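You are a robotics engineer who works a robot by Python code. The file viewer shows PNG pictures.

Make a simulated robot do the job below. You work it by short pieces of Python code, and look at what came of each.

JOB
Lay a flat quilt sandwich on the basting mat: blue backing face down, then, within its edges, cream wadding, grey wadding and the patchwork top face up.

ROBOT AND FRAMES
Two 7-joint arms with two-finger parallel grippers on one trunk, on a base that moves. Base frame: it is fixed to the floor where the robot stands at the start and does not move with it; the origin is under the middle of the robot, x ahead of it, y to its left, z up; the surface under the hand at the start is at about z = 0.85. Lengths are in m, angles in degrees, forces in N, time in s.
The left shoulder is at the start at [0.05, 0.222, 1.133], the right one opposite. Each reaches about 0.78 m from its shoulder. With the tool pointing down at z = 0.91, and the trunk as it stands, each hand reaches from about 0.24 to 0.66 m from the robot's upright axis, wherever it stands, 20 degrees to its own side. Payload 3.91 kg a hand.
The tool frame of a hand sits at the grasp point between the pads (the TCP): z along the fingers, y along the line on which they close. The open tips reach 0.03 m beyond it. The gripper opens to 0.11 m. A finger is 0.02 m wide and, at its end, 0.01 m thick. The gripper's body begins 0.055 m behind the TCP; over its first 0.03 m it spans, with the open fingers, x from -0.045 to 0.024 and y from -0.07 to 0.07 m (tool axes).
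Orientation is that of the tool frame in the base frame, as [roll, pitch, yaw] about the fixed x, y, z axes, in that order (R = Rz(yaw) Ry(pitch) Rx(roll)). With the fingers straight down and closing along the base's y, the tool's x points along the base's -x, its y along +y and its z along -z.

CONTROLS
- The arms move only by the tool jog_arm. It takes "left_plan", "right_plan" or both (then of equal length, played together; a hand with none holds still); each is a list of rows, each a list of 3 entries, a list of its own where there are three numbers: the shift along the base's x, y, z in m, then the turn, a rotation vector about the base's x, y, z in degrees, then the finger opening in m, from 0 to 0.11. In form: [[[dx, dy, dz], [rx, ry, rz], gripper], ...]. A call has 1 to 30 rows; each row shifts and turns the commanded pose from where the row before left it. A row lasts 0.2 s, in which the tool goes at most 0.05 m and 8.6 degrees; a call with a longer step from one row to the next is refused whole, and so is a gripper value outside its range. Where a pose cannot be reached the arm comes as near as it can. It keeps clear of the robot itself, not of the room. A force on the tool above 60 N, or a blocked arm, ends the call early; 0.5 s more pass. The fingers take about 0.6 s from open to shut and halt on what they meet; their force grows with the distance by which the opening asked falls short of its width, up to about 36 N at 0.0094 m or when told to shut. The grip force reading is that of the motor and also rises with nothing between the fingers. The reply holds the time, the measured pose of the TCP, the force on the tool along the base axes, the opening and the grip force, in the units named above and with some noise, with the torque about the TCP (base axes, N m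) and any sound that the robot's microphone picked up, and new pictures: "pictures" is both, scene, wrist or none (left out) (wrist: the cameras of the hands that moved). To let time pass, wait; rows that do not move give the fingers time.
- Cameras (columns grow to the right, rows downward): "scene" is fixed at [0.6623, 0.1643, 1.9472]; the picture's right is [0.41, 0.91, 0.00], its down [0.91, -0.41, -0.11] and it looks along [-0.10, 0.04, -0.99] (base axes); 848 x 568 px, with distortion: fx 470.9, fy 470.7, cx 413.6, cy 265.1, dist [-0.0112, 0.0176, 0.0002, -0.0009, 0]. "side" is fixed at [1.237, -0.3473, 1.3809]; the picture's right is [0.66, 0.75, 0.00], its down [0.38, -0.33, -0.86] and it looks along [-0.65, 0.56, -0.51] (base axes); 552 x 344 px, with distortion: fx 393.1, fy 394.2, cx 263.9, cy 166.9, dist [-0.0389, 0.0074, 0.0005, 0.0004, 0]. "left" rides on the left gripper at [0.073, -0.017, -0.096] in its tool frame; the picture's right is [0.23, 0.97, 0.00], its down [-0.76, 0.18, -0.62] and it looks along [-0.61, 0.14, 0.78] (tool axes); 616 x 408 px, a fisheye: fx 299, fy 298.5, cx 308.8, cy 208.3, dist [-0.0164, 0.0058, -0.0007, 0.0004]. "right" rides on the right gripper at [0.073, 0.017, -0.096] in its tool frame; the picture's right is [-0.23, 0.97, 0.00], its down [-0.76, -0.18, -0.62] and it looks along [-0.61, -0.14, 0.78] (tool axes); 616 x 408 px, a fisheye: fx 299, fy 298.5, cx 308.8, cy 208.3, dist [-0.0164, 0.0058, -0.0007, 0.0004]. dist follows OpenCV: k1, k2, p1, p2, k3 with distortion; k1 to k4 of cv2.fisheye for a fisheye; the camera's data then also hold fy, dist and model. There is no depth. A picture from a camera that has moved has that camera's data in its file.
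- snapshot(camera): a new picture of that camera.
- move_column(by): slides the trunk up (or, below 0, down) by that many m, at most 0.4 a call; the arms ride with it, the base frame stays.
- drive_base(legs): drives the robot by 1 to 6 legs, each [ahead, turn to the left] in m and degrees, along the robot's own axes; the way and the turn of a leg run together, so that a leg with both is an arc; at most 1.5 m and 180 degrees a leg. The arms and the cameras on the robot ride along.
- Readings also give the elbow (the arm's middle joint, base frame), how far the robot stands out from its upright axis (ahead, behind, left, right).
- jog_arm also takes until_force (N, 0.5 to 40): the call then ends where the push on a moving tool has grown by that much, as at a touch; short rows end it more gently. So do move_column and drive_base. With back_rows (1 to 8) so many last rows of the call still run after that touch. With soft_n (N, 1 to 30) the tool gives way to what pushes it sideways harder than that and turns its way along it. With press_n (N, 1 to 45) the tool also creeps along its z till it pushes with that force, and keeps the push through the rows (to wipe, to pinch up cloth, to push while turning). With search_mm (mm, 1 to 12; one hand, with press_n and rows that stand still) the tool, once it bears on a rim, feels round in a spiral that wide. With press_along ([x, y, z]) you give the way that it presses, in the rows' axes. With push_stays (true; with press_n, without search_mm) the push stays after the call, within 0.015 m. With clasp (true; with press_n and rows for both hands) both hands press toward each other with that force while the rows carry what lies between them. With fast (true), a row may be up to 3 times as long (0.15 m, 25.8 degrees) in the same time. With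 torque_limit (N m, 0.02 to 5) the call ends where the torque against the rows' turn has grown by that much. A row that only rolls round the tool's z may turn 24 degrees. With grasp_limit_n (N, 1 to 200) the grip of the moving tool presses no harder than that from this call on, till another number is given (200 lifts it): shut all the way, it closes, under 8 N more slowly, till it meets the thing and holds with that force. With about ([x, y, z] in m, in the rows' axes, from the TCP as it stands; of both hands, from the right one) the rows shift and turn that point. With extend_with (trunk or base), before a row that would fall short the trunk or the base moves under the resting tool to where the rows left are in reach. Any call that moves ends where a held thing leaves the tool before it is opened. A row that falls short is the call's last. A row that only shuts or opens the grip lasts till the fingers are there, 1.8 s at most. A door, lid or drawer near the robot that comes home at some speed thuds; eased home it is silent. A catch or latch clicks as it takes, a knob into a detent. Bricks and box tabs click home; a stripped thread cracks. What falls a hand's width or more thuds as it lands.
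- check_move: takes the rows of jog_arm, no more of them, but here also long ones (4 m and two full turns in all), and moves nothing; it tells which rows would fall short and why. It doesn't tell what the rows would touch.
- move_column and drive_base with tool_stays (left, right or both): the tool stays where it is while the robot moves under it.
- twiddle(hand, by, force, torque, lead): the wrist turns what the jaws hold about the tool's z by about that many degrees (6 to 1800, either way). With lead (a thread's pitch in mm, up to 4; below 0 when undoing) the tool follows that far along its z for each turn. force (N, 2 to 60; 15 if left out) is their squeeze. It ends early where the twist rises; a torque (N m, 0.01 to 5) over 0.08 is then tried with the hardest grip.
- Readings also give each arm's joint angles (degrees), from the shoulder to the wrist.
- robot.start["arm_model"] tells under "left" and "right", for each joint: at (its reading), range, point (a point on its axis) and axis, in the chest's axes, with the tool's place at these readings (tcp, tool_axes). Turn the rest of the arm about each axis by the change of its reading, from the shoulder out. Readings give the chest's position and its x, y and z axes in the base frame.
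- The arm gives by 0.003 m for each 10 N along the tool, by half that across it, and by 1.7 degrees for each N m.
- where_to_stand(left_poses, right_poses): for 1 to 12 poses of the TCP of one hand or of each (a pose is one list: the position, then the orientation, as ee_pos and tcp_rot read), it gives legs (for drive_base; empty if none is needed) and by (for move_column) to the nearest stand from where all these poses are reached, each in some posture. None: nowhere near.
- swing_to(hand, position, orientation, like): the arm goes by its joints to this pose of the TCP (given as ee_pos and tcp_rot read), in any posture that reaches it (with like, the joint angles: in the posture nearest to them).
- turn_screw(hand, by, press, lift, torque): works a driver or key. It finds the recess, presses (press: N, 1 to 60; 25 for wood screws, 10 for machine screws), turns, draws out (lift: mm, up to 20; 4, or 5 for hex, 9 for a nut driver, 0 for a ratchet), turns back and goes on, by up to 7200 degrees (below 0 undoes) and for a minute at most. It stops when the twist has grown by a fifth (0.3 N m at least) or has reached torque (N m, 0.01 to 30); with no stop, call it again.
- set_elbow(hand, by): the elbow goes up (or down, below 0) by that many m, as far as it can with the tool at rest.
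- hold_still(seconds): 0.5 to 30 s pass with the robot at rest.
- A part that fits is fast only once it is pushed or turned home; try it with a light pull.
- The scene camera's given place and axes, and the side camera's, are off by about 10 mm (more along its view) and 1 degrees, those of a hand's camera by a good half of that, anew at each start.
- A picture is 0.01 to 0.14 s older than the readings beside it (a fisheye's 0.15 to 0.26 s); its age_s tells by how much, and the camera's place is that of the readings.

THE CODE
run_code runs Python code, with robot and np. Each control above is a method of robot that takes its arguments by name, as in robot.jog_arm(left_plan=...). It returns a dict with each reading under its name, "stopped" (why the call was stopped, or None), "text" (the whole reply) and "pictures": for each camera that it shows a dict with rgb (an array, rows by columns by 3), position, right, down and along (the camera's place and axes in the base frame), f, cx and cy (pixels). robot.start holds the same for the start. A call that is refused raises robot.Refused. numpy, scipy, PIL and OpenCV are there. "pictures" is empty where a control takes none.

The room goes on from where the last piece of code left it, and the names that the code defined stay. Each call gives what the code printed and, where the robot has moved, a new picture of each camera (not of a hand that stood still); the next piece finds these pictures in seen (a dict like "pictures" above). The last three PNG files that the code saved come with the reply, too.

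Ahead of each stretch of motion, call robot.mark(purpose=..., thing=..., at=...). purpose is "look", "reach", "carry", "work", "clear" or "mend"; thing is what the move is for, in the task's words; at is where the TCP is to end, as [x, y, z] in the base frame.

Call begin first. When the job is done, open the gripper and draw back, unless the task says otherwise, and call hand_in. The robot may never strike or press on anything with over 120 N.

Request:
begin()

```text
The code runs in /workdir/runs/start0.
clock: 0.0
left_ee_pos: [0.3665, 0.329, 1.0878]
left_tcp_rot: [180.0, 0.0, 180.0]
left_contact_force: [0.2, -0.1, -0.6]
left_moment: [0.01, 0.02, -0.01]
left_finger_gap: 0.1098
left_finger_force: 0.0
left_joint angles: [-17.7, 121.2, 29.6, 111.1, 120.7, -87.2, 33.3]
left_elbow: [0.1165, 0.4712, 1.2849]
right_ee_pos: [0.4541, -0.0098, 1.0008]
right_tcp_rot: [-180.0, 0.0, -180.0]
right_contact_force: [0.8, 0.4, -0.8]
right_moment: [-0.02, 0.0, 0.0]
right_finger_gap: 0.11
right_finger_force: 0.2
right_joint angles: [78.3, 9.4, -63.1, 84.6, 75.0, -113.1, 69.4]
right_elbow: [0.3412, -0.2524, 1.0824]
trunk travel left (down, up): [-0.375, 0.107]
robot x, y, heading: [-0.0013, 0.0021, -0.1]
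stands out: [0.499, 0.293, 0.546, 0.32]
chest position: [0.0007, 0.0003, 1.1334]
chest axes: [[1.0, 0.0, 0.0], [0.0, 1.0, 0.0], [0.0, 0.0, 1.0]]
at 0 s; pictures: scene, right, left, side
```

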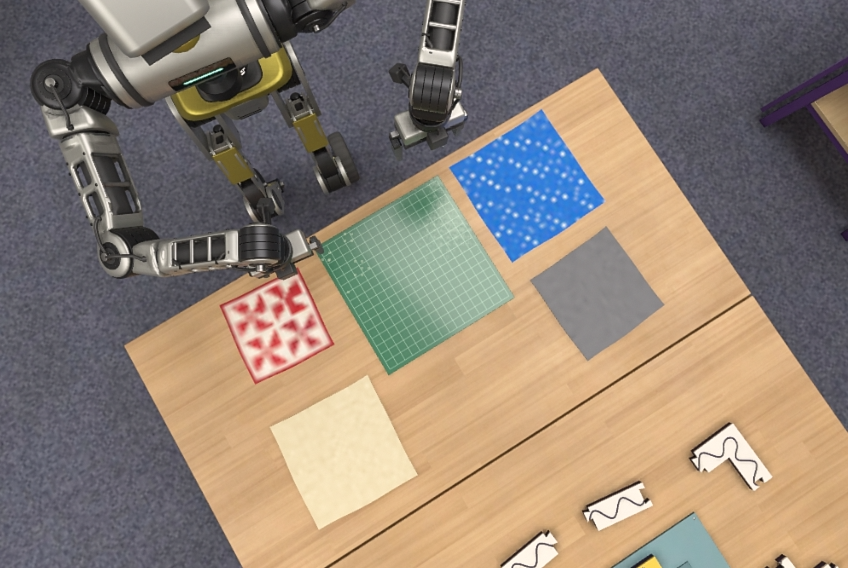

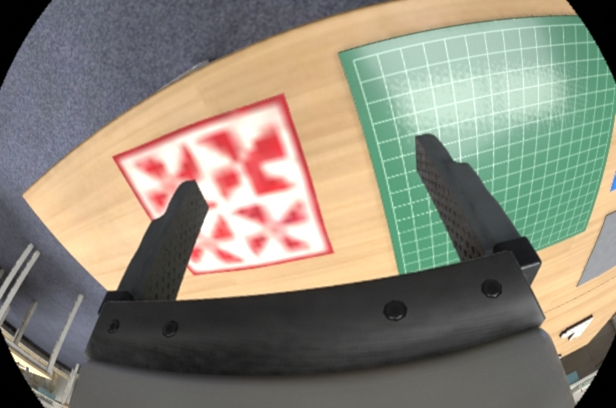

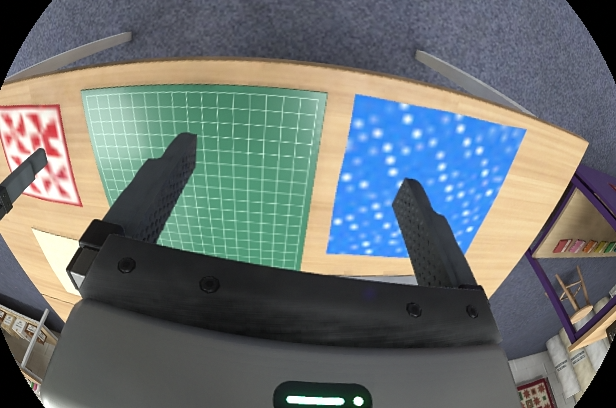

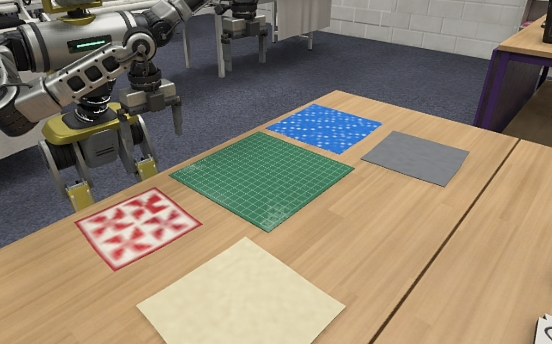

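```python
import numpy as np, cv2
from PIL import Image
print(robot.start.keys())
P=robot.start['pictures']
for k,v in P.items():
    print(k,{a:(b if a!='rgb' else b.shape) for a,b in v.items()})
print(robot.start['arm_model'])
im=Image.fromarray(P['scene']['rgb'])
im.crop((200,90,700,540)).resize((1500,1350),Image.LANCZOS).save('a.png')
Image.fromarray(P['side']['rgb']).resize((1656,1032),Image.LANCZOS).save('b.png')
Image.fromarray(P['right']['rgb']).resize((1540,1020),Image.LANCZOS).save('c.png')
```

```text
dict_keys(['stopped', 'text', 'clock', 'left_ee_pos', 'left_tcp_rot', 'left_contact_force', 'left_moment', 'left_finger_gap', 'left_finger_force', 'left_joint angles', 'left_elbow', 'right_ee_pos', 'right_tcp_rot', 'right_contact_force', 'right_moment', 'right_finger_gap', 'right_finger_force', 'right_joint angles', 'right_elbow', 'trunk travel left (down, up)', 'robot x, y, heading', 'stands out', 'chest position', 'chest axes', 'pictures', 'arm_model'])
scene {'position': array([0.6623, 0.1643, 1.9472]), 'right': array([0.4104, 0.9119, 0.    ]), 'down': array([ 0.9066, -0.408 , -0.1074]), 'along': array([-0.098 ,  0.0441, -0.9942]), 'f': 470.9, 'cx': 413.6, 'cy': 265.1, 'fy': 470.7, 'dist': array([-0.0112,  0.0176,  0.0002, -0.0009,  0.    ]), 'model': 'radial', 'age_s': 0.025, 'rgb': (568, 848, 3)}
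right {'position': array([0.382 , 0.0067, 1.0955]), 'right': array([ 2.269e-01,  9.739e-01, -7.000e-04]), 'down': array([ 0.7617, -0.177 ,  0.6233]), 'along': array([ 0.6069, -0.142 , -0.782 ]), 'f': 299.0, 'cx': 308.8, 'cy': 208.3, 'fy': 298.5, 'dist': array([-0.0164,  0.0058, -0.0007,  0.0004]), 'model': 'fisheye', 'age_s': 0.184, 'rgb': (408, 616, 3)}
left {'position': array([0.2945, 0.3118, 1.1841]), 'right': array([-2.284e-01,  9.736e-01,  7.000e-04]), 'down': array([0.7611, 0.1782, 0.6238]), 'along': array([ 0.6072,  0.143 , -0.7817]), 'f': 299.0, 'cx': 308.8, 'cy': 208.3, 'fy': 298.5, 'dist': array([-0.0164,  0.0058, -0.0007,  0.0004]), 'model': 'fisheye', 'age_s': 0.217, 'rgb': (408, 616, 3)}
side {'position': array([ 1.237 , -0.3473,  1.3809]), 'right': array([0.6563, 0.7545, 0.    ]), 'down': array([ 0.3838, -0.3338, -0.861 ]), 'along': array([-0.6496,  0.565 , -0.5087]), 'f': 393.1, 'cx': 263.9, 'cy': 166.9, 'fy': 394.2, 'dist': array([-0.0389,  0.0074,  0.0005,  0.0004,  0.    ]), 'model': 'radial', 'age_s': 0.023, 'rgb': (344, 552, 3)}
{'left': {'at': [-17.67, 121.18, 29.64, 111.11, 120.69, -87.24, 33.27], 'range': [[-66.0, 170.0], [-23.0, 147.0], [-147.0, 147.0], [2.0, 144.0], [-164.0, 164.0], [-115.0, 115.0], [-172.0, 172.0]], 'point': [[0.05, 0.1578, 0.0], [0.05, 0.2222, 0.0], [0.064, 0.2986, 0.044], [0.1159, 0.4717, 0.1496], [0.2028, 0.4354, 0.1554], [0.3664, 0.3283, 0.146], [0.3665, 0.3283, 0.091]], 'axis': [[0.0, -1.0, 0.0], [0.9528, 0.0, -0.3036], [-0.1572, -0.8555, -0.4934], [0.2454, 0.4501, -0.8586], [-0.8358, 0.547, 0.0479], [-0.5476, -0.8367, -0.0006], [-0.0005, -0.0003, 1.0]], 'slides': [False, False, False, False, False, False, False], 'tcp': [0.3665, 0.3284, -0.044], 'tool_axes': [[-1.0, -0.0012, -0.0005], [-0.0012, 1.0, 0.0003], [0.0005, 0.0003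, -1.0]]}, 'right': {'at': [78.3, 9.37, -63.12, 84.59, 74.99, -113.11, 69.38], 'range': [[-66.0, 170.0], [-23.0, 147.0], [-147.0, 147.0], [2.0, 144.0], [-164.0, 164.0], [-115.0, 115.0], [-172.0, 172.0]], 'point': [[0.05, -0.1578, 0.0], [0.05, -0.2222, 0.0], [0.1363, -0.2368, -0.0179], [0.3422, -0.2531, -0.0513], [0.3909, -0.1787, -0.0199], [0.4543, -0.0101, 0.057], [0.4543, -0.0101, 0.002]], 'axis': [[0.0, -1.0, 0.0], [-0.2029, 0.0, -0.9792], [0.9661, -0.1628, -0.2002], [0.1089, -0.4461, 0.8884], [0.324, 0.8608, 0.3925], [0.9359, -0.3522, -0.0001], [0.0, 0.0001, -1.0]], 'slides': [False, False, False, False, False, False, False], 'tcp': [0.4543, -0.0101, -0.133], 'tool_axes': [[-1.0, 0.0001, 0.0], [0.0001, 1.0, 0.0001], [0.0, 0.0001, -1.0]]}}
at 0 s; pictures: a.png, b.png, c.png
```

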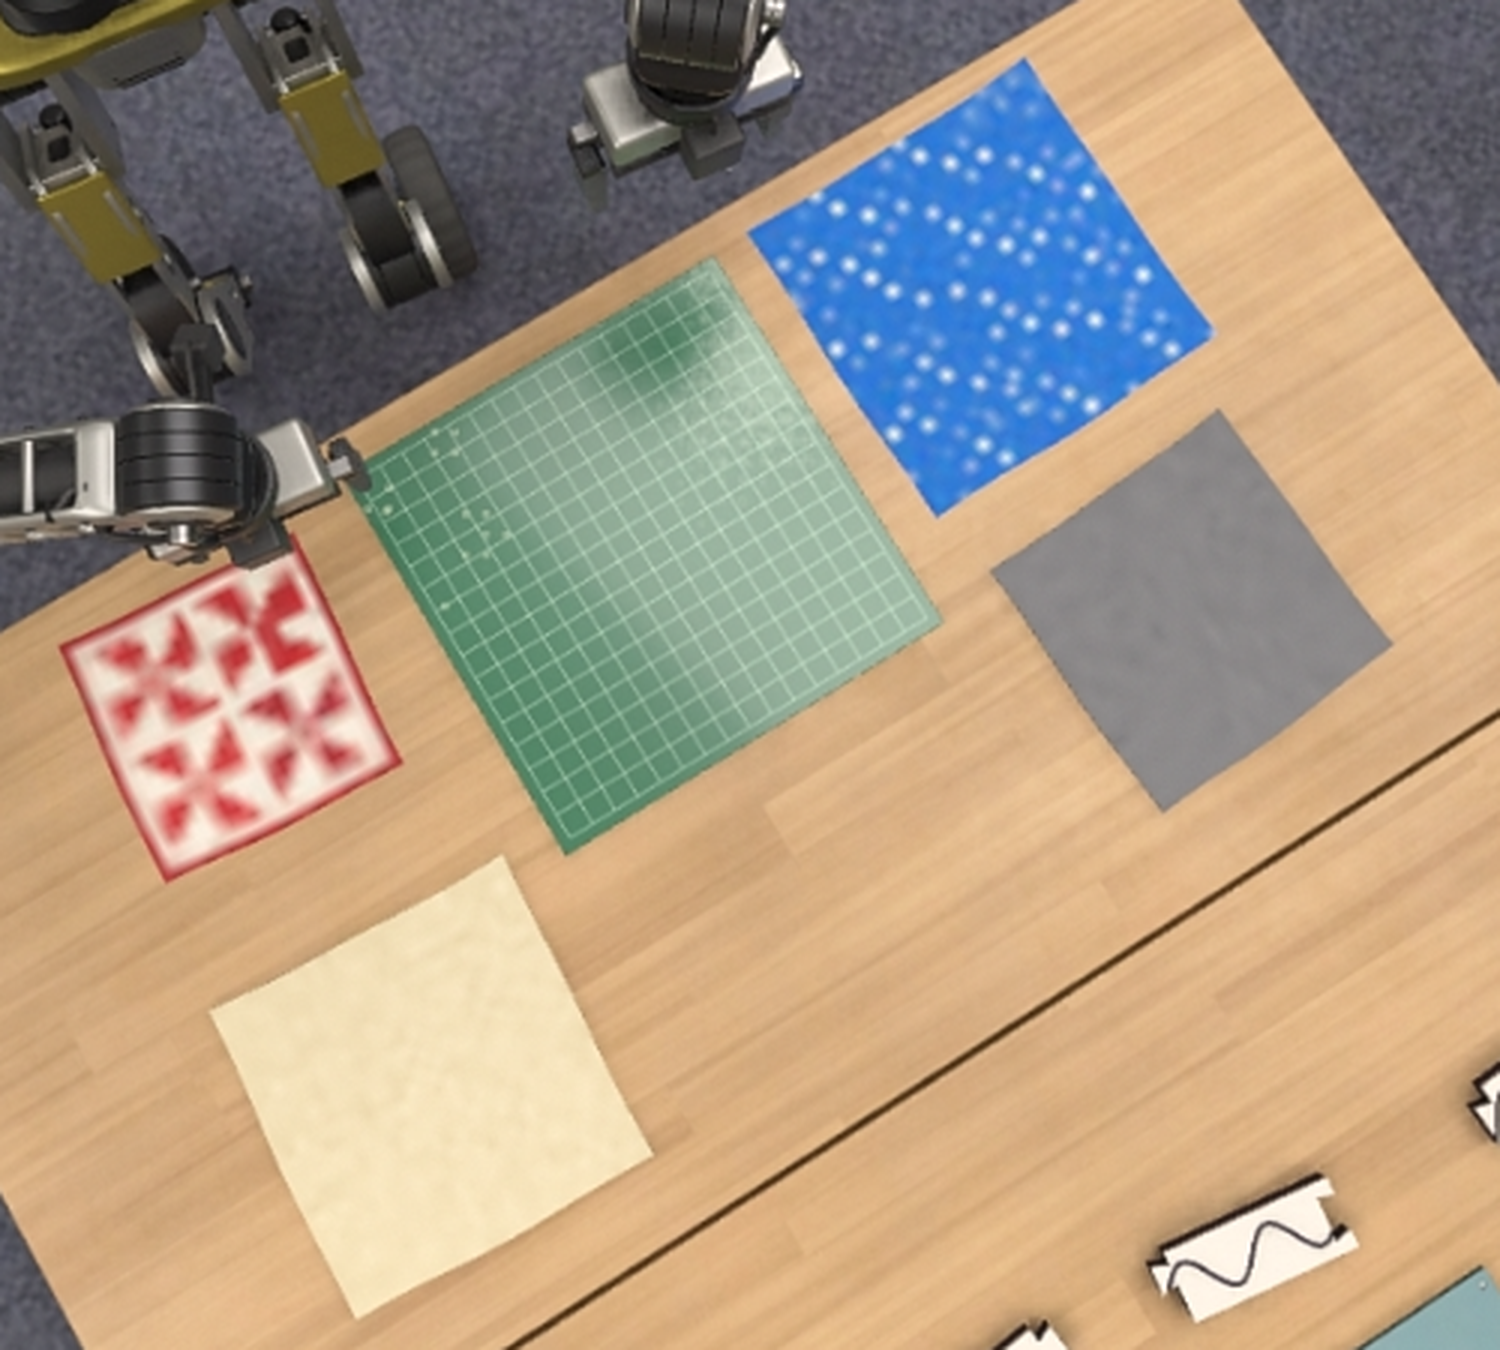

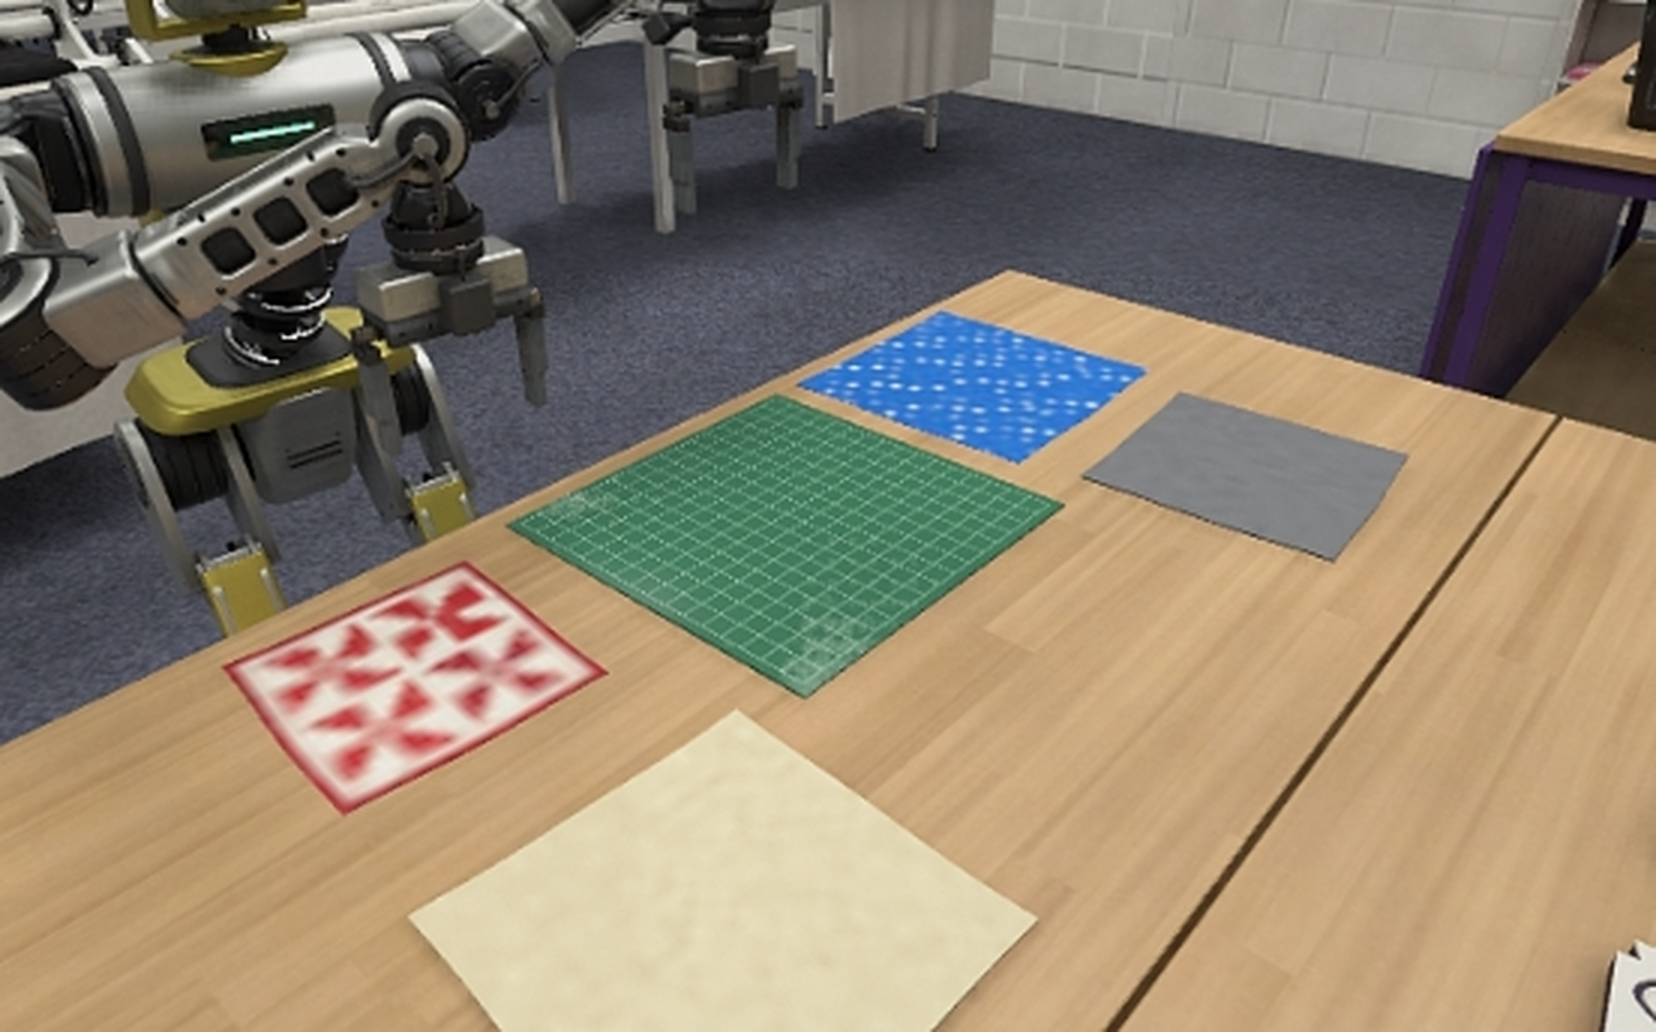

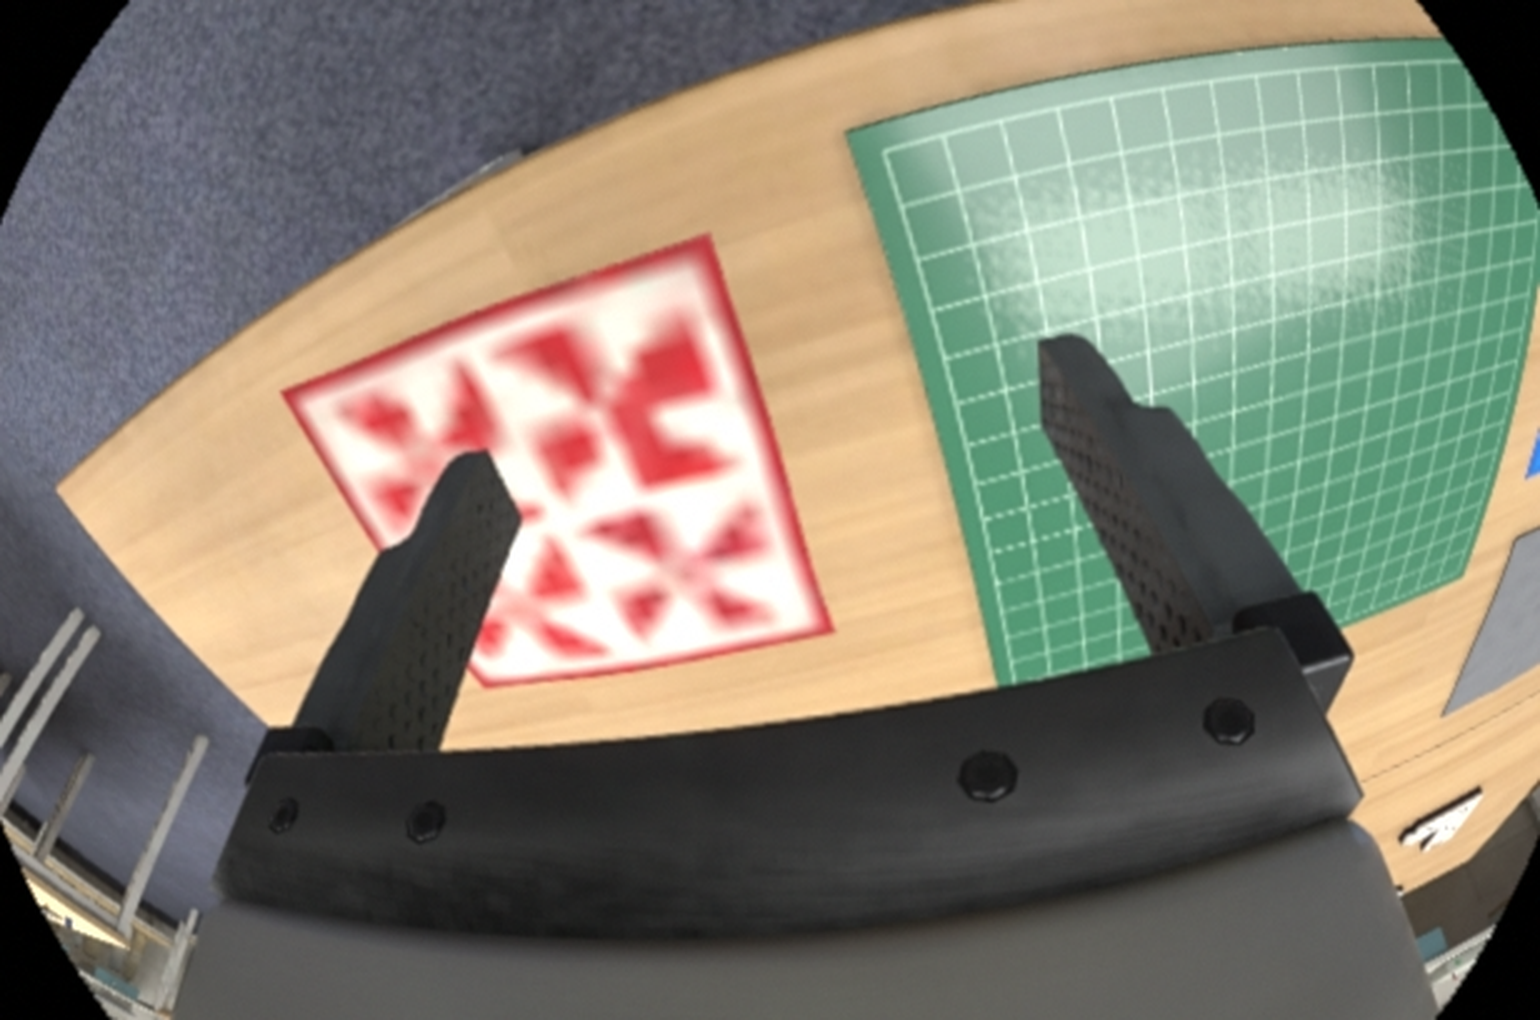

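```python
def ray(cam,uv):
    uv=np.array(uv,float).reshape(-1,1,2)
    K=np.array([[cam['f'],0,cam['cx']],[0,cam.get('fy',cam['f']),cam['cy']],[0,0,1]])
    if cam['model']=='fisheye':
        n=cv2.fisheye.undistortPoints(uv,K,np.array(cam['dist'],float)).reshape(-1,2)
    else:
        n=cv2.undistortPoints(uv,K,np.array(cam['dist'],float)).reshape(-1,2)
    d=n[:,:1]*cam['right']+n[:,1:]*cam['down']+cam['along']
    return d/np.linalg.norm(d,axis=1,keepdims=True)
def onplane(cam,uv,z=0.85):
    d=ray(cam,uv); t=(z-cam['position'][2])/d[:,2]
    return cam['position']+d*t[:,None]
def proj(cam,X):
    X=np.array(X,float).reshape(-1,3)-cam['position']
    c=np.stack([X@cam['right'],X@cam['down'],X@cam['along']],1)
    if cam['model']=='fisheye':
        r=np.hypot(c[:,0],c[:,1]); th=np.arctan2(r,c[:,2]); k=cam['dist']
        td=th*(1+k[0]*th**2+k[1]*th**4+k[2]*th**6+k[3]*th**8)
        s=td/np.maximum(r,1e-9)
        return np.stack([cam['f']*c[:,0]*s+cam['cx'],cam['fy']*c[:,1]*s+cam['cy']],1)
    x=c[:,0]/c[:,2];y=c[:,1]/c[:,2];r2=x*x+y*y;k=cam['dist']
    f=1+k[0]*r2+k[1]*r2**2+k[4]*r2**3
    xd=x*f+2*k[2]*x*y+k[3]*(r2+2*x*x); yd=y*f+k[2]*(r2+2*y*y)+2*k[3]*x*y
    return np.stack([cam['f']*xd+cam['cx'],cam['fy']*yd+cam['cy']],1)
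def ortho(cam,x0=0.3,x1=1.05,y0=-0.5,y1=0.85,res=0.001,z=0.85,grid=0.05,lab=True):
    # picture: up = +x, left = +y
    xs=np.arange(x1,x0,-res); ys=np.arange(y1,y0,-res)
    Xg,Yg=np.meshgrid(xs,ys,indexing='ij')
    uv=proj(cam,np.stack([Xg.ravel(),Yg.ravel(),np.full(Xg.size,z)],1)).astype(np.float32)
    o=cv2.remap(cam['rgb'],uv[:,0].reshape(Xg.shape),uv[:,1].reshape(Xg.shape),cv2.INTER_CUBIC)
    if grid:
        o2=o.copy()
        for x in np.arange(np.ceil(x0/grid)*grid,x1,grid):
            r=int(round((x1-x)/res)); cv2.line(o2,(0,r),(o.shape[1],r),(0,0,0),1)
        for y in np.arange(np.ceil(y0/grid)*grid,y1,grid):
            c=int(round((y1-y)/res)); cv2.line(o2,(c,0),(c,o.shape[0]),(0,0,0),1)
        o=cv2.addWeighted(o,0.75,o2,0.25,0)
        for x in np.arange(np.ceil(x0/grid)*grid,x1,grid):
            r=int(round((x1-x)/res)); cv2.putText(o,'%.2f'%x,(2,r-2),0,0.4,(255,255,0),1)
        for y in np.arange(np.ceil(y0/grid)*grid,y1,grid):
            c=int(round((y1-y)/res)); cv2.putText(o,'%.2f'%y,(c+2,12),0,0.4,(255,255,0),1)
    return o
def sv(a,n): Image.fromarray(a).save(n)
def zc(p): return [(200+(u+.5)/3-.5,90+(v+.5)/3-.5) for u,v in p]
def zs(p): return [((u+.5)/3-.5,(v+.5)/3-.5) for u,v in p]
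sc={'mat':zc([(347,467),(715,256),(942,622),(566,855)]),
'blue':zc([(747,233),(1026,58),(1217,335),(937,518)]),
'grey':zc([(991,571),(1219,409),(1393,644),(1163,812)]),
'cream':zc([(210,1011),(503,855),(653,1155),(357,1319)]),
'top':zc([(60,647),(294,531),(403,764),(166,882)])}
sd={'mat':zs([(506,525),(777,394),(1065,506),(807,698)]),
'blue':zs([(797,385),(940,311),(1147,369),(1020,464)]),
'grey':zs([(1083,477),(1181,392),(1408,455),(1334,561)]),
'cream':zs([(408,916),(737,710),(1038,919)]),
'top':zs([(222,667),(465,561),(608,673),(345,815)])}
np.set_printoptions(precision=4,suppress=True,linewidth=150)
for k in sc:
    a=onplane(P['scene'],sc[k]); b=onplane(P['side'],sd[k])
    print(k);print(a[:,:2].tolist().__class__, a[:,:2].ravel(), np.linalg.norm(a-np.roll(a,1,0),axis=1));print(b[:,:2].ravel())
sv(ortho(P['scene']),'a.png')
sv(ortho(P['left']),'b.png')
sv(ortho(P['right']),'c.png')
```

```text
mat
<class 'list'> [0.4165 0.0212 0.3802 0.3554 0.7179 0.3948 0.7604 0.0569] [0.3457 0.3361 0.3401 0.3406]
[0.427  0.0309 0.3815 0.375  0.7221 0.4186 0.7663 0.0752]
blue
<class 'list'> [0.3735 0.3866 0.3333 0.6547 0.6023 0.6927 0.643  0.4263] [0.2724 0.2711 0.2717 0.2695]
[0.3785 0.4054 0.3328 0.6773 0.5987 0.7233 0.6465 0.4485]
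grey
<class 'list'> [0.6978 0.4468 0.6563 0.6672 0.8774 0.7073 0.9188 0.4868] [0.2246 0.2243 0.2247 0.2243]
[0.7006 0.473  0.6566 0.7005 0.8797 0.7452 0.9228 0.5153]
cream
<class 'list'> [ 0.7559 -0.2346  0.7407  0.0131  0.9882  0.027   1.0044 -0.2196] [0.2489 0.2481 0.2479 0.2471]
[ 0.7602 -0.2175  0.7443  0.0308  0.9918  0.0468]
top
<class 'list'> [ 0.455  -0.2364  0.446  -0.0362  0.6463 -0.0294  0.654  -0.2288] [0.1991 0.2004 0.2004 0.1996]
[ 0.465  -0.2217  0.4548 -0.0223  0.6531 -0.0137  0.6631 -0.2129]
at 0 s; pictures: a.png, b.png, c.png
```

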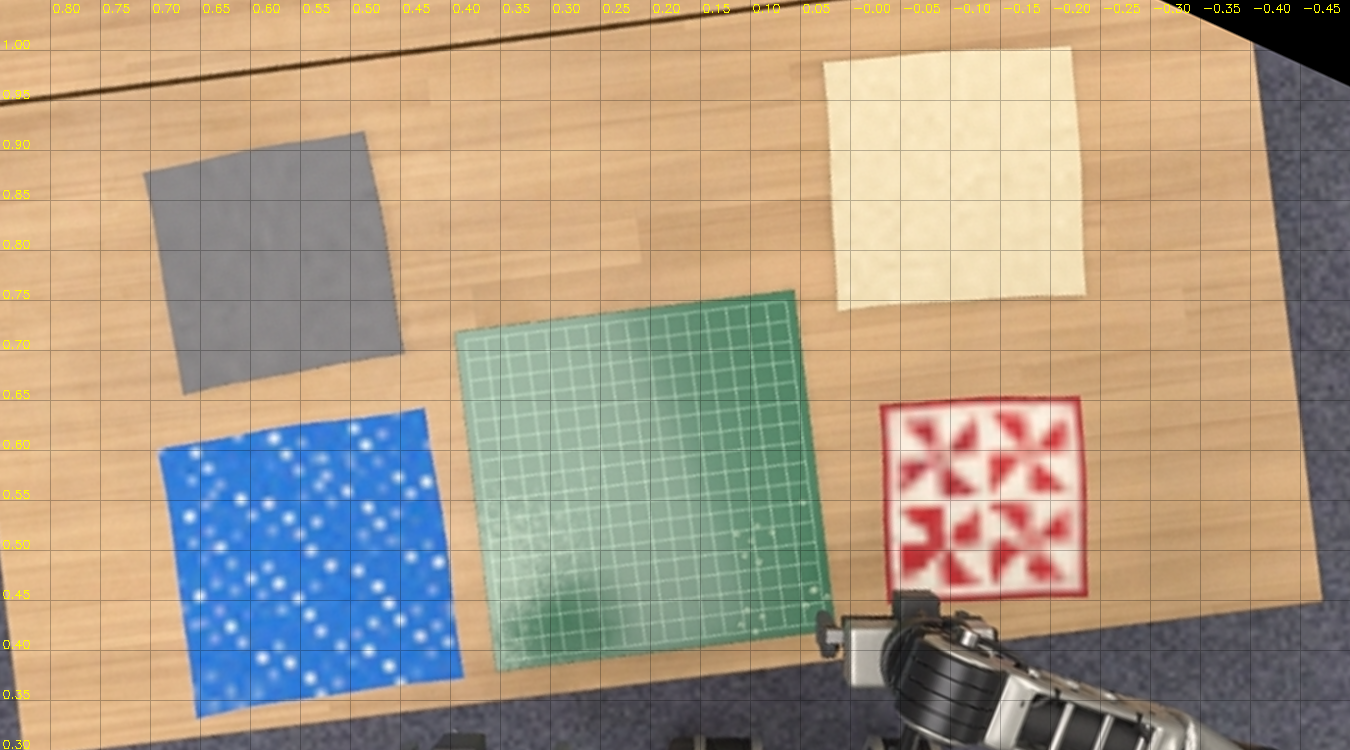

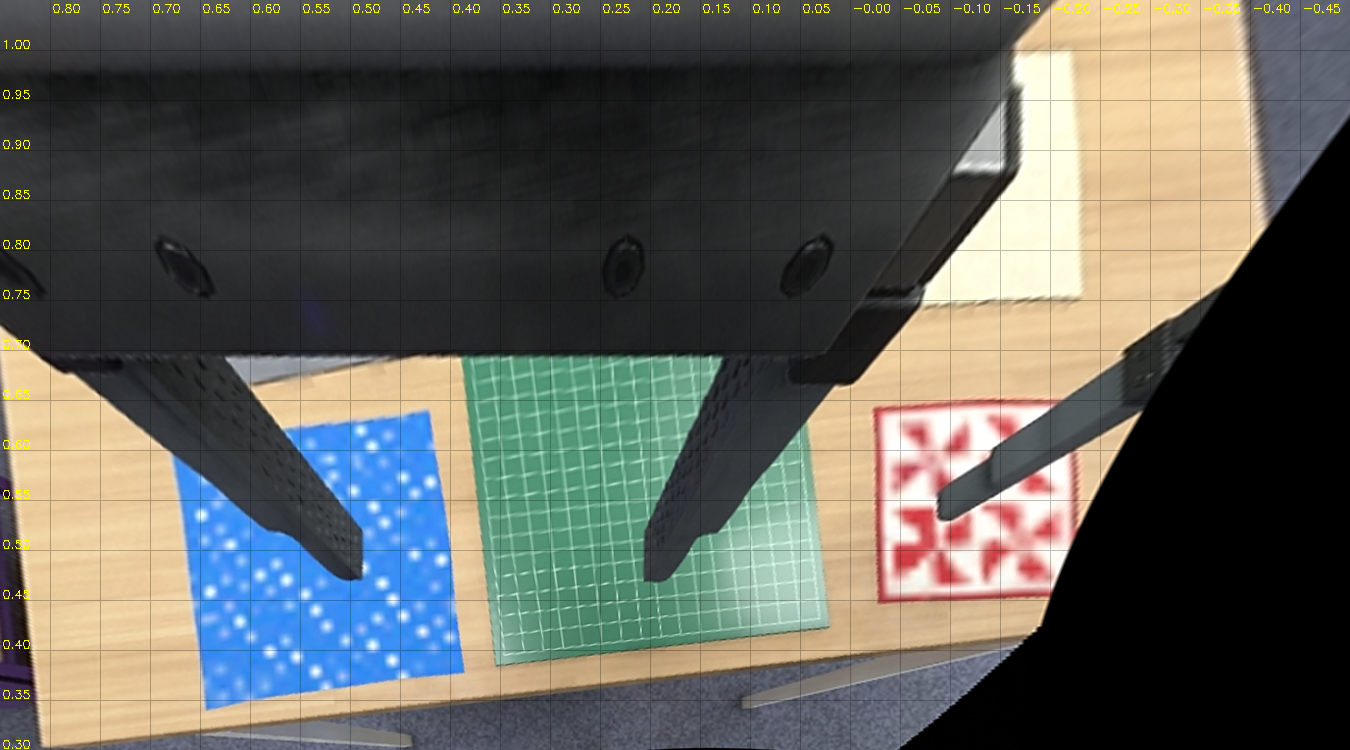

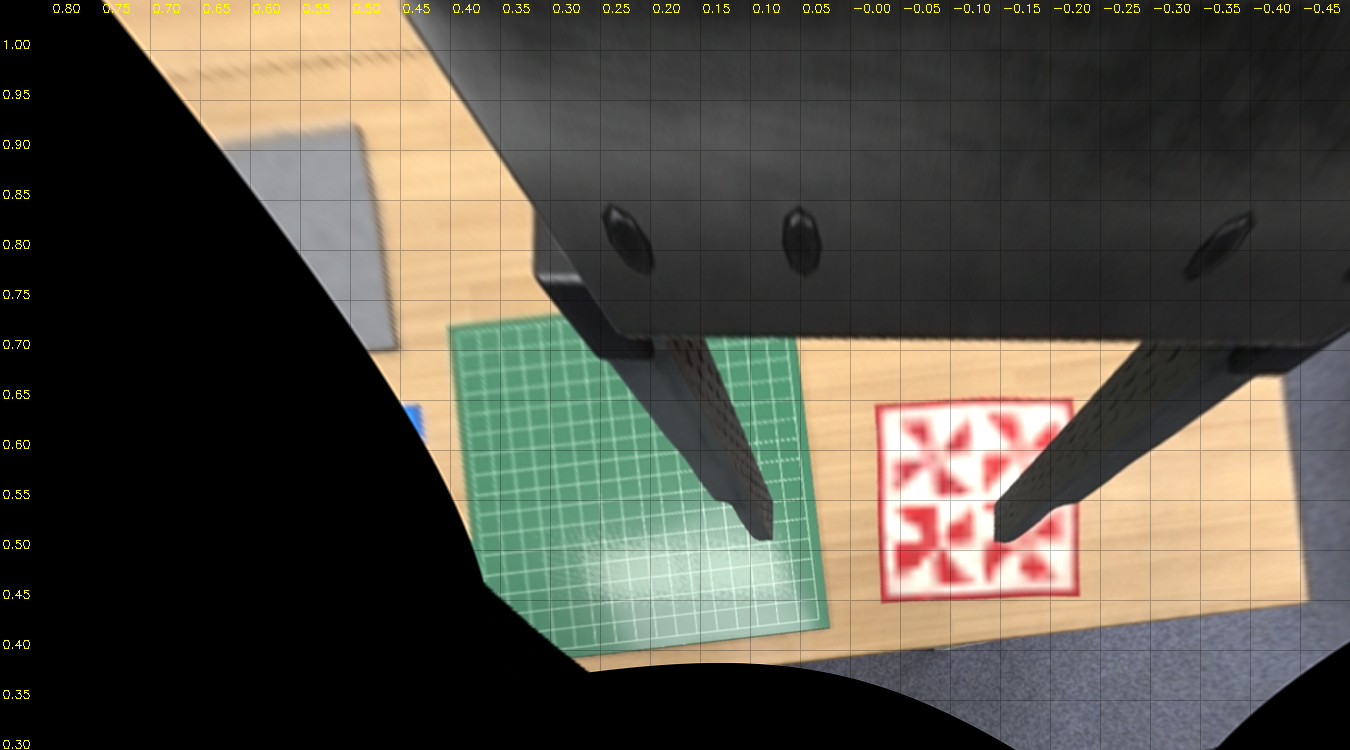

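```python
Image.fromarray(P['scene']['rgb']).crop((100,0,420,260)).resize((1280,1040),Image.LANCZOS).save('a.png')
Image.fromarray(P['side']['rgb']).crop((0,0,240,240)).resize((1200,1200),Image.LANCZOS).save('b.png')
Image.fromarray(P['left']['rgb']).resize((1540,1020),Image.LANCZOS).save('c.png')
print([m for m in dir(robot) if not m.startswith('_')])
```

```text
['Refused', 'start']
at 0 s; pictures: a.png, b.png, c.png
```

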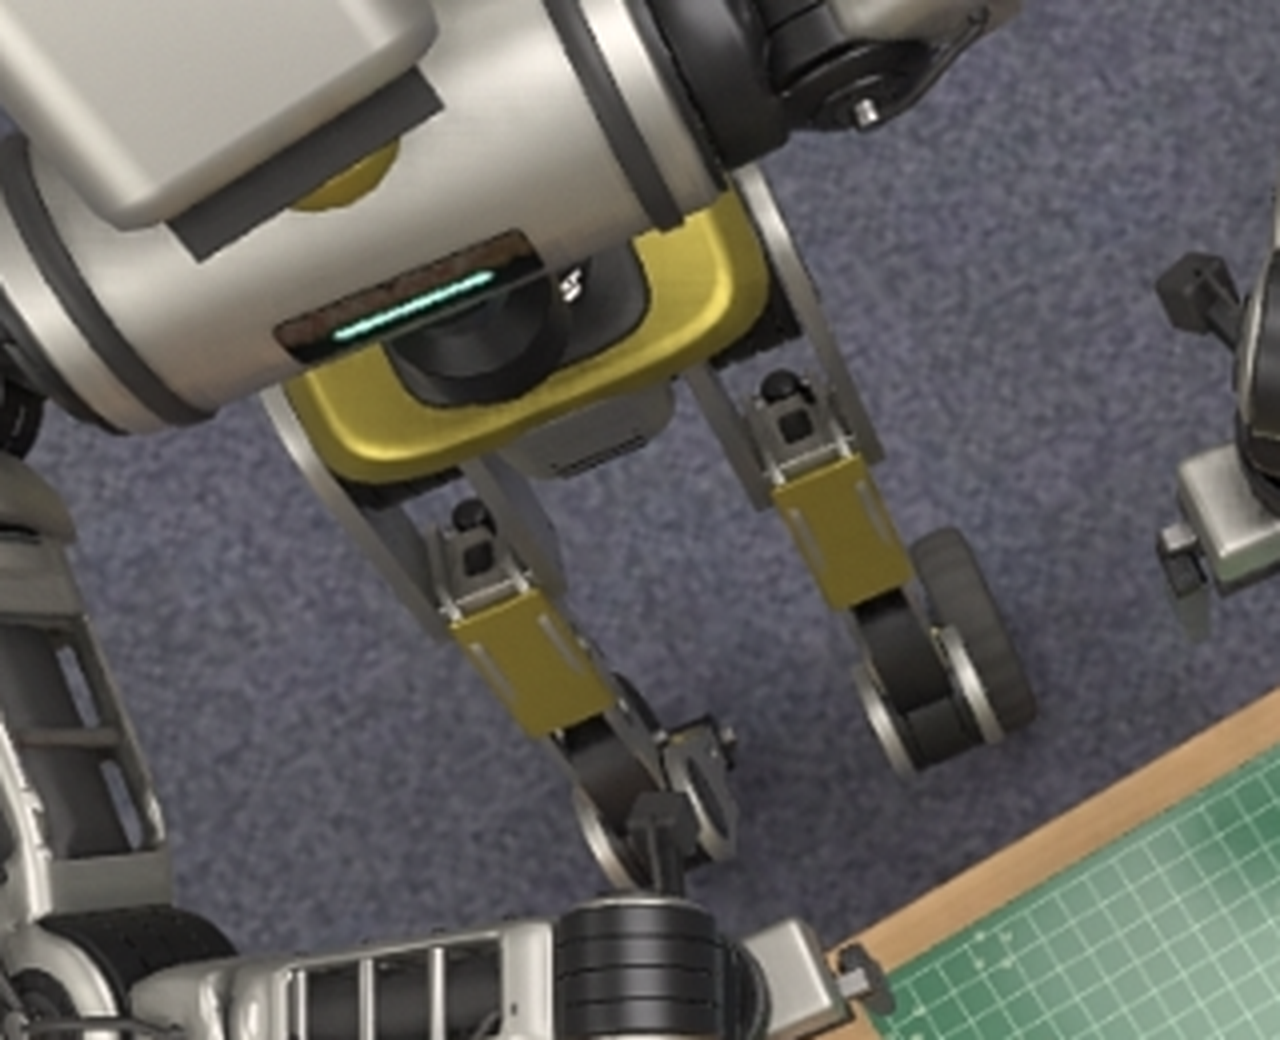

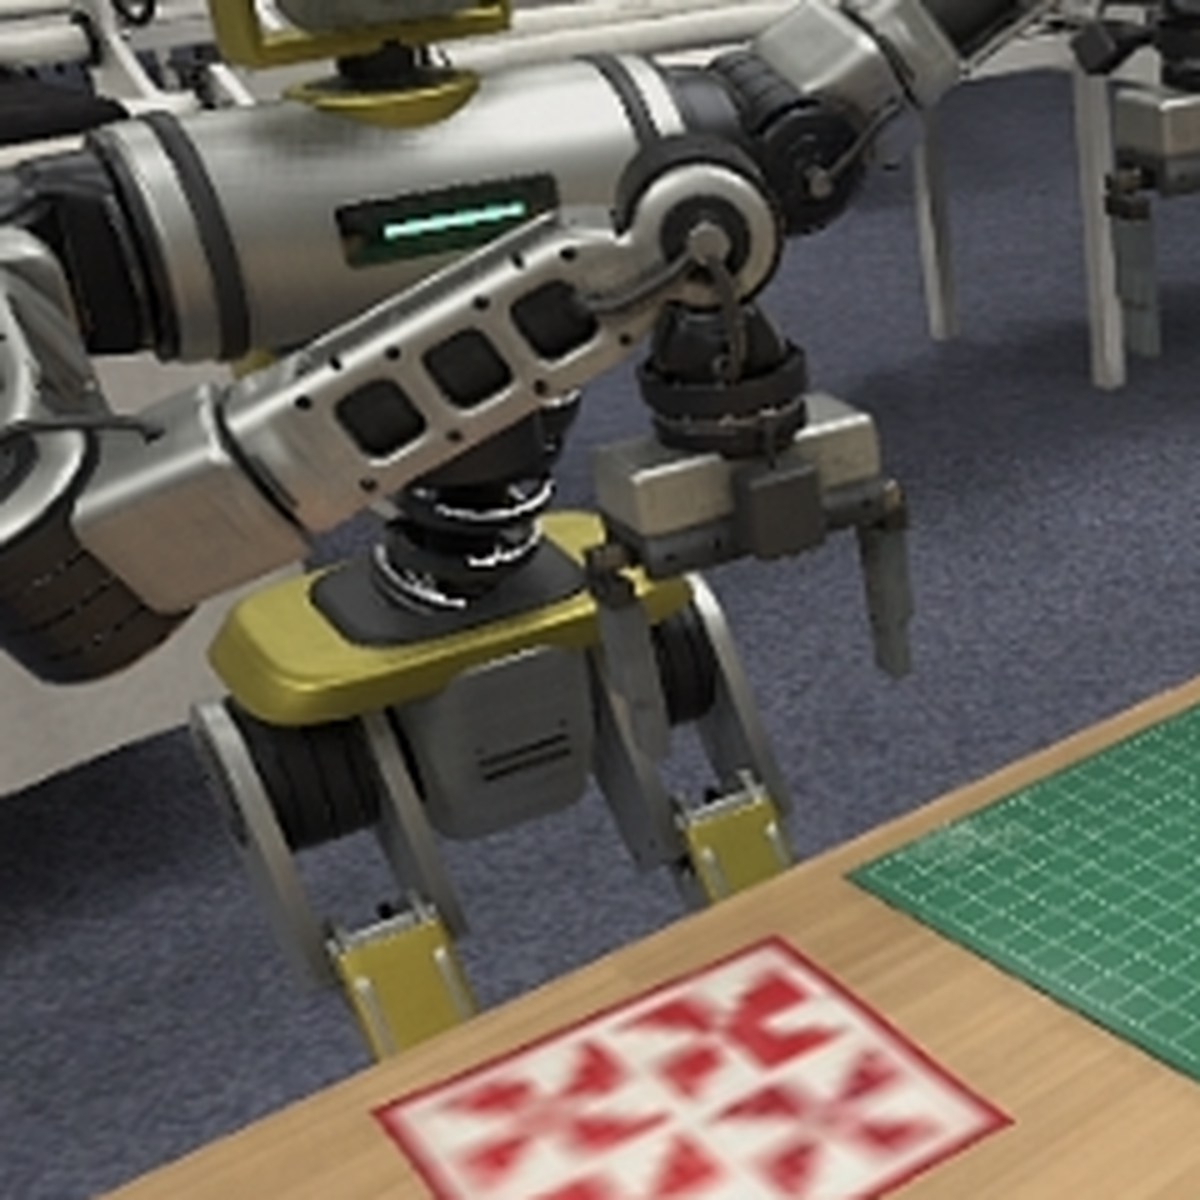

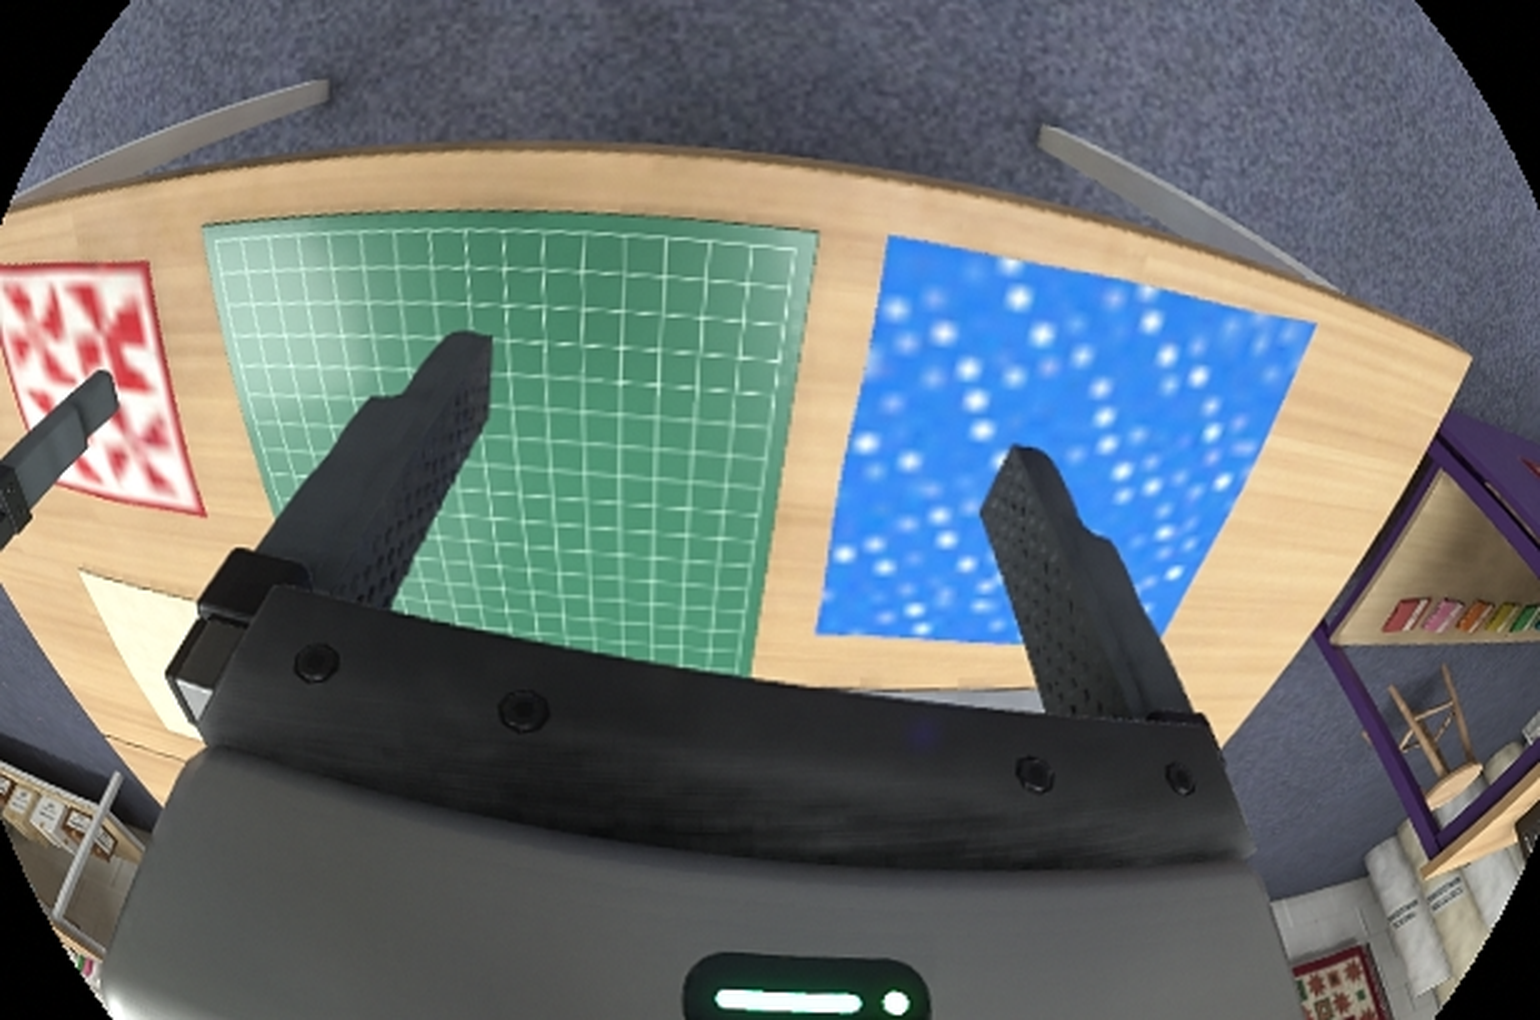

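```python
def tri(cams,uvs):
    A=np.zeros((3,3));b=np.zeros(3)
    for c,uv in zip(cams,uvs):
        d=ray(c,[uv])[0];M=np.eye(3)-np.outer(d,d);A+=M;b+=M@c['position']
    return np.linalg.solve(A,b)
f1=lambda u,v:(100+u/4,v/4); f2=lambda u,v:(u/5,v/5)
for n,a,b in [('hip R front',(375,480),(300,722)),('hip L front',(745,335),(680,605)),('thigh R top',(455,625),(340,955)),('thigh L top',(860,455),(770,800)),('chest',(415,305),(455,220)),('belly',(600,455),(525,765))]:
    print(n,tri([P['scene'],P['side']],[f1(*a),f2(*b)]))
for z in (0.3,0.35,0.4): print('knee',onplane(P['scene'],[f1(950,760)],z))
from scipy.spatial.transform import Rotation as Rot
AM=robot.start['arm_model']
def fk(h,q,full=False):
    m=AM[h];R=np.eye(3);t=np.zeros(3);pts=[]
    for i in range(7):
        p=np.array(m['point'][i]);a=np.array(m['axis'][i]);a=a/np.linalg.norm(a)
        pts.append(R@p+t)
        Ri=Rot.from_rotvec(a*np.radians(q[i]-m['at'][i])).as_matrix()
        t=t+R@(p-Ri@p);R=R@Ri
    T=np.array(m['tool_axes']).T
    if full: return R@np.array(m['tcp'])+t,R@T,np.array(pts)
    return R@np.array(m['tcp'])+t,R@T
for h in ('left','right'):
    q=list(AM[h]['at'])
    for e in (2,10,20,30,40):
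        q[3]=e;_,_,pts=fk(h,q,True);print(h,e,np.linalg.norm(pts[5]-pts[1]))
```

```text
hip R front [ 0.0045 -0.1258  0.829 ]
hip L front [0.0198 0.1205 0.8403]
thigh R top [ 0.0398 -0.1503  0.684 ]
thigh L top [0.0433 0.1523 0.6857]
chest [0.1143 0.0002 1.1336]
belly [ 0.0081 -0.0016  0.7559]
knee [[0.1413 0.1    0.3   ]]
knee [[0.1571 0.1019 0.35  ]]
knee [[0.1729 0.1039 0.4   ]]
left 2 0.5861936332603213
left 10 0.5868403482643222
left 20 0.5836302750962767
left 30 0.5759796461455237
left 40 0.5639467369668334
right 2 0.586214224423522
right 10 0.5868608073418865
right 20 0.5836504199560939
right 30 0.575999313233235
right 40 0.5639657659499377
at 0 s; pictures: none, as the robot has not moved
```

```python
PHI=np.radians(6.7)
U=np.array([np.cos(PHI),np.sin(PHI),0]);V=np.array([-np.sin(PHI),np.cos(PHI),0]);Z=np.array([0,0,1.])
def W(u,v,z=0.): return u*U+v*V+z*Z
def uv(p): p=np.array(p)[...,:2]; return np.stack([p@U[:2],p@V[:2]],-1)
for k in sc: print(k,uv(onplane(P['scene'],sc[k])).round(3).tolist())
def Rdown(yaw): return Rot.from_euler('xyz',[180,0,yaw],degrees=True)
def pose(p,yaw): return list(map(float,p))+[180,0,float(yaw)]
Lp=[pose(W(0.44,0.59,0.88),98),pose(W(0.45,0.59,1.15),98),pose(W(0.44,0.254,1.15),97),pose(W(0.71,0.254,0.885),97)]
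Rp=[pose(W(0.435,0.36,0.88),-82),pose(W(0.45,0.36,1.15),-82),pose(W(0.44,0.024,1.15),-83),pose(W(0.71,0.024,0.885),-83)]
r=robot.where_to_stand(left_poses=Lp,right_poses=Rp);print(r)
from scipy.optimize import least_squares
def ik(h,p,R,q0,stand,zc=1.1334,wreg=0.002):
    # stand: x,y,heading(deg)
    Rb=Rot.from_euler('z',stand[2],degrees=True).as_matrix()
    pl=Rb.T@(np.array(p)-np.array([stand[0],stand[1],zc]));Rl=Rb.T@R.as_matrix()
    lo,hi=np.array(AM[h]['range']).T
    q0=np.clip(q0,lo+2.1,hi-2.1)
    def f(q):
        a,b=fk(h,q)
        return np.r_[(a-pl)*1000,np.degrees(Rot.from_matrix(b@Rl.T).as_rotvec())*3,(q-q0)*wreg]
    s=least_squares(f,q0,bounds=(lo+2,hi-2))
    return s.x,np.linalg.norm(s.fun[:6])
for st in [(0.16,0.139,8),(0.16,0.17,5)]:
  b=W(st[0],st[1]);stand=(b[0],b[1],st[2]+6.7)
  for h,ps in (('left',Lp),('right',Rp)):
    q=np.array(AM[h]['at'])
    for p in ps:
        q,e=ik(h,p[:3],Rdown(p[5]),q,stand);print(st,h,q.round(0),round(e,1),fk(h,q,True)[2][[3,5]].round(2).tolist())
```

```text
mat [[0.416, -0.027], [0.419, 0.309], [0.759, 0.308], [0.762, -0.032]]
blue [[0.416, 0.34], [0.407, 0.611], [0.679, 0.618], [0.688, 0.348]]
grey [[0.745, 0.362], [0.73, 0.586], [0.954, 0.6], [0.969, 0.376]]
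cream [[0.723, -0.321], [0.737, -0.073], [0.985, -0.088], [0.972, -0.335]]
top [[0.424, -0.288], [0.439, -0.088], [0.638, -0.105], [0.623, -0.304]]
{'stopped': None, 'text': 'legs: [[0.0, 56.3], [0.2704, 0.0], [0.0, -56.3]]\nby: 0.0', 'legs': [[0.0, 56.3], [0.2704, 0.0], [0.0, -56.3]], 'by': 0.0, 'pictures': {}}
(0.16, 0.139, 8) left [-28.  99.  10. 115.  90. -70. -69.] 0.0 [[0.09, 0.52, 0.04], [0.34, 0.41, -0.06]]
(0.16, 0.139, 8) left [  -7.  115.   27.  100.  119. -103.  -76.] 0.0 [[0.08, 0.49, 0.13], [0.35, 0.41, 0.21]]
(0.16, 0.139, 8) left [-49. 145.  90. 117. 130. -92. -14.] 13.2 [[0.24, 0.38, 0.17], [0.29, 0.09, 0.21]]
(0.16, 0.139, 8) left [-64. 145.  50. 102. 105. -37. -41.] 135.5 [[0.28, 0.38, 0.1], [0.45, 0.18, -0.03]]
(0.16, 0.139, 8) right [ 71. -19. -86.  78.  70. -96.  12.] 0.0 [[0.31, -0.11, -0.09], [0.3, 0.18, -0.06]]
(0.16, 0.139, 8) right [ 117.  -21.  -76.   61.  111. -105.    5.] 0.0 [[0.29, -0.1, 0.13], [0.32, 0.18, 0.21]]
(0.16, 0.139, 8) right [ 111.   44.  -64.  126.  129. -111.   10.] 0.0 [[0.26, -0.42, 0.09], [0.26, -0.15, 0.21]]
(0.16, 0.139, 8) right [ 85.  34. -93.  77.  87. -83. -39.] 0.0 [[0.31, -0.37, -0.02], [0.53, -0.19, -0.06]]
(0.16, 0.17, 5) left [-34.  86.  23. 121.  81. -82. -64.] 0.0 [[0.06, 0.52, -0.02], [0.32, 0.39, -0.06]]
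(0.16, 0.17, 5) left [ -12.  106.   42.  106.  115. -112.  -65.] 0.0 [[0.08, 0.5, 0.09], [0.33, 0.39, 0.21]]
(0.16, 0.17, 5) left [-49. 145.  90. 118. 131. -89. -10.] 22.8 [[0.24, 0.38, 0.17], [0.28, 0.09, 0.2]]
(0.16, 0.17, 5) left [-64. 145.  50. 103. 104. -37. -37.] 133.9 [[0.28, 0.38, 0.1], [0.44, 0.18, -0.03]]
(0.16, 0.17, 5) right [ 71. -16. -86.  84.  70. -97.  12.] 0.0 [[0.31, -0.12, -0.09], [0.29, 0.17, -0.06]]
(0.16, 0.17, 5) right [ 108.  -21.  -65.   68.   99. -113.    8.] 0.0 [[0.31, -0.1, 0.09], [0.31, 0.16, 0.21]]
(0.16, 0.17, 5) right [ 110.   48.  -64.  126.  128. -113.    4.] 0.0 [[0.25, -0.43, 0.08], [0.27, -0.17, 0.21]]
(0.16, 0.17, 5) right [ 84.  33. -92.  75.  87. -84. -44.] 0.0 [[0.31, -0.37, -0.03], [0.54, -0.19, -0.06]]
at 0 s; pictures: scene, side
```

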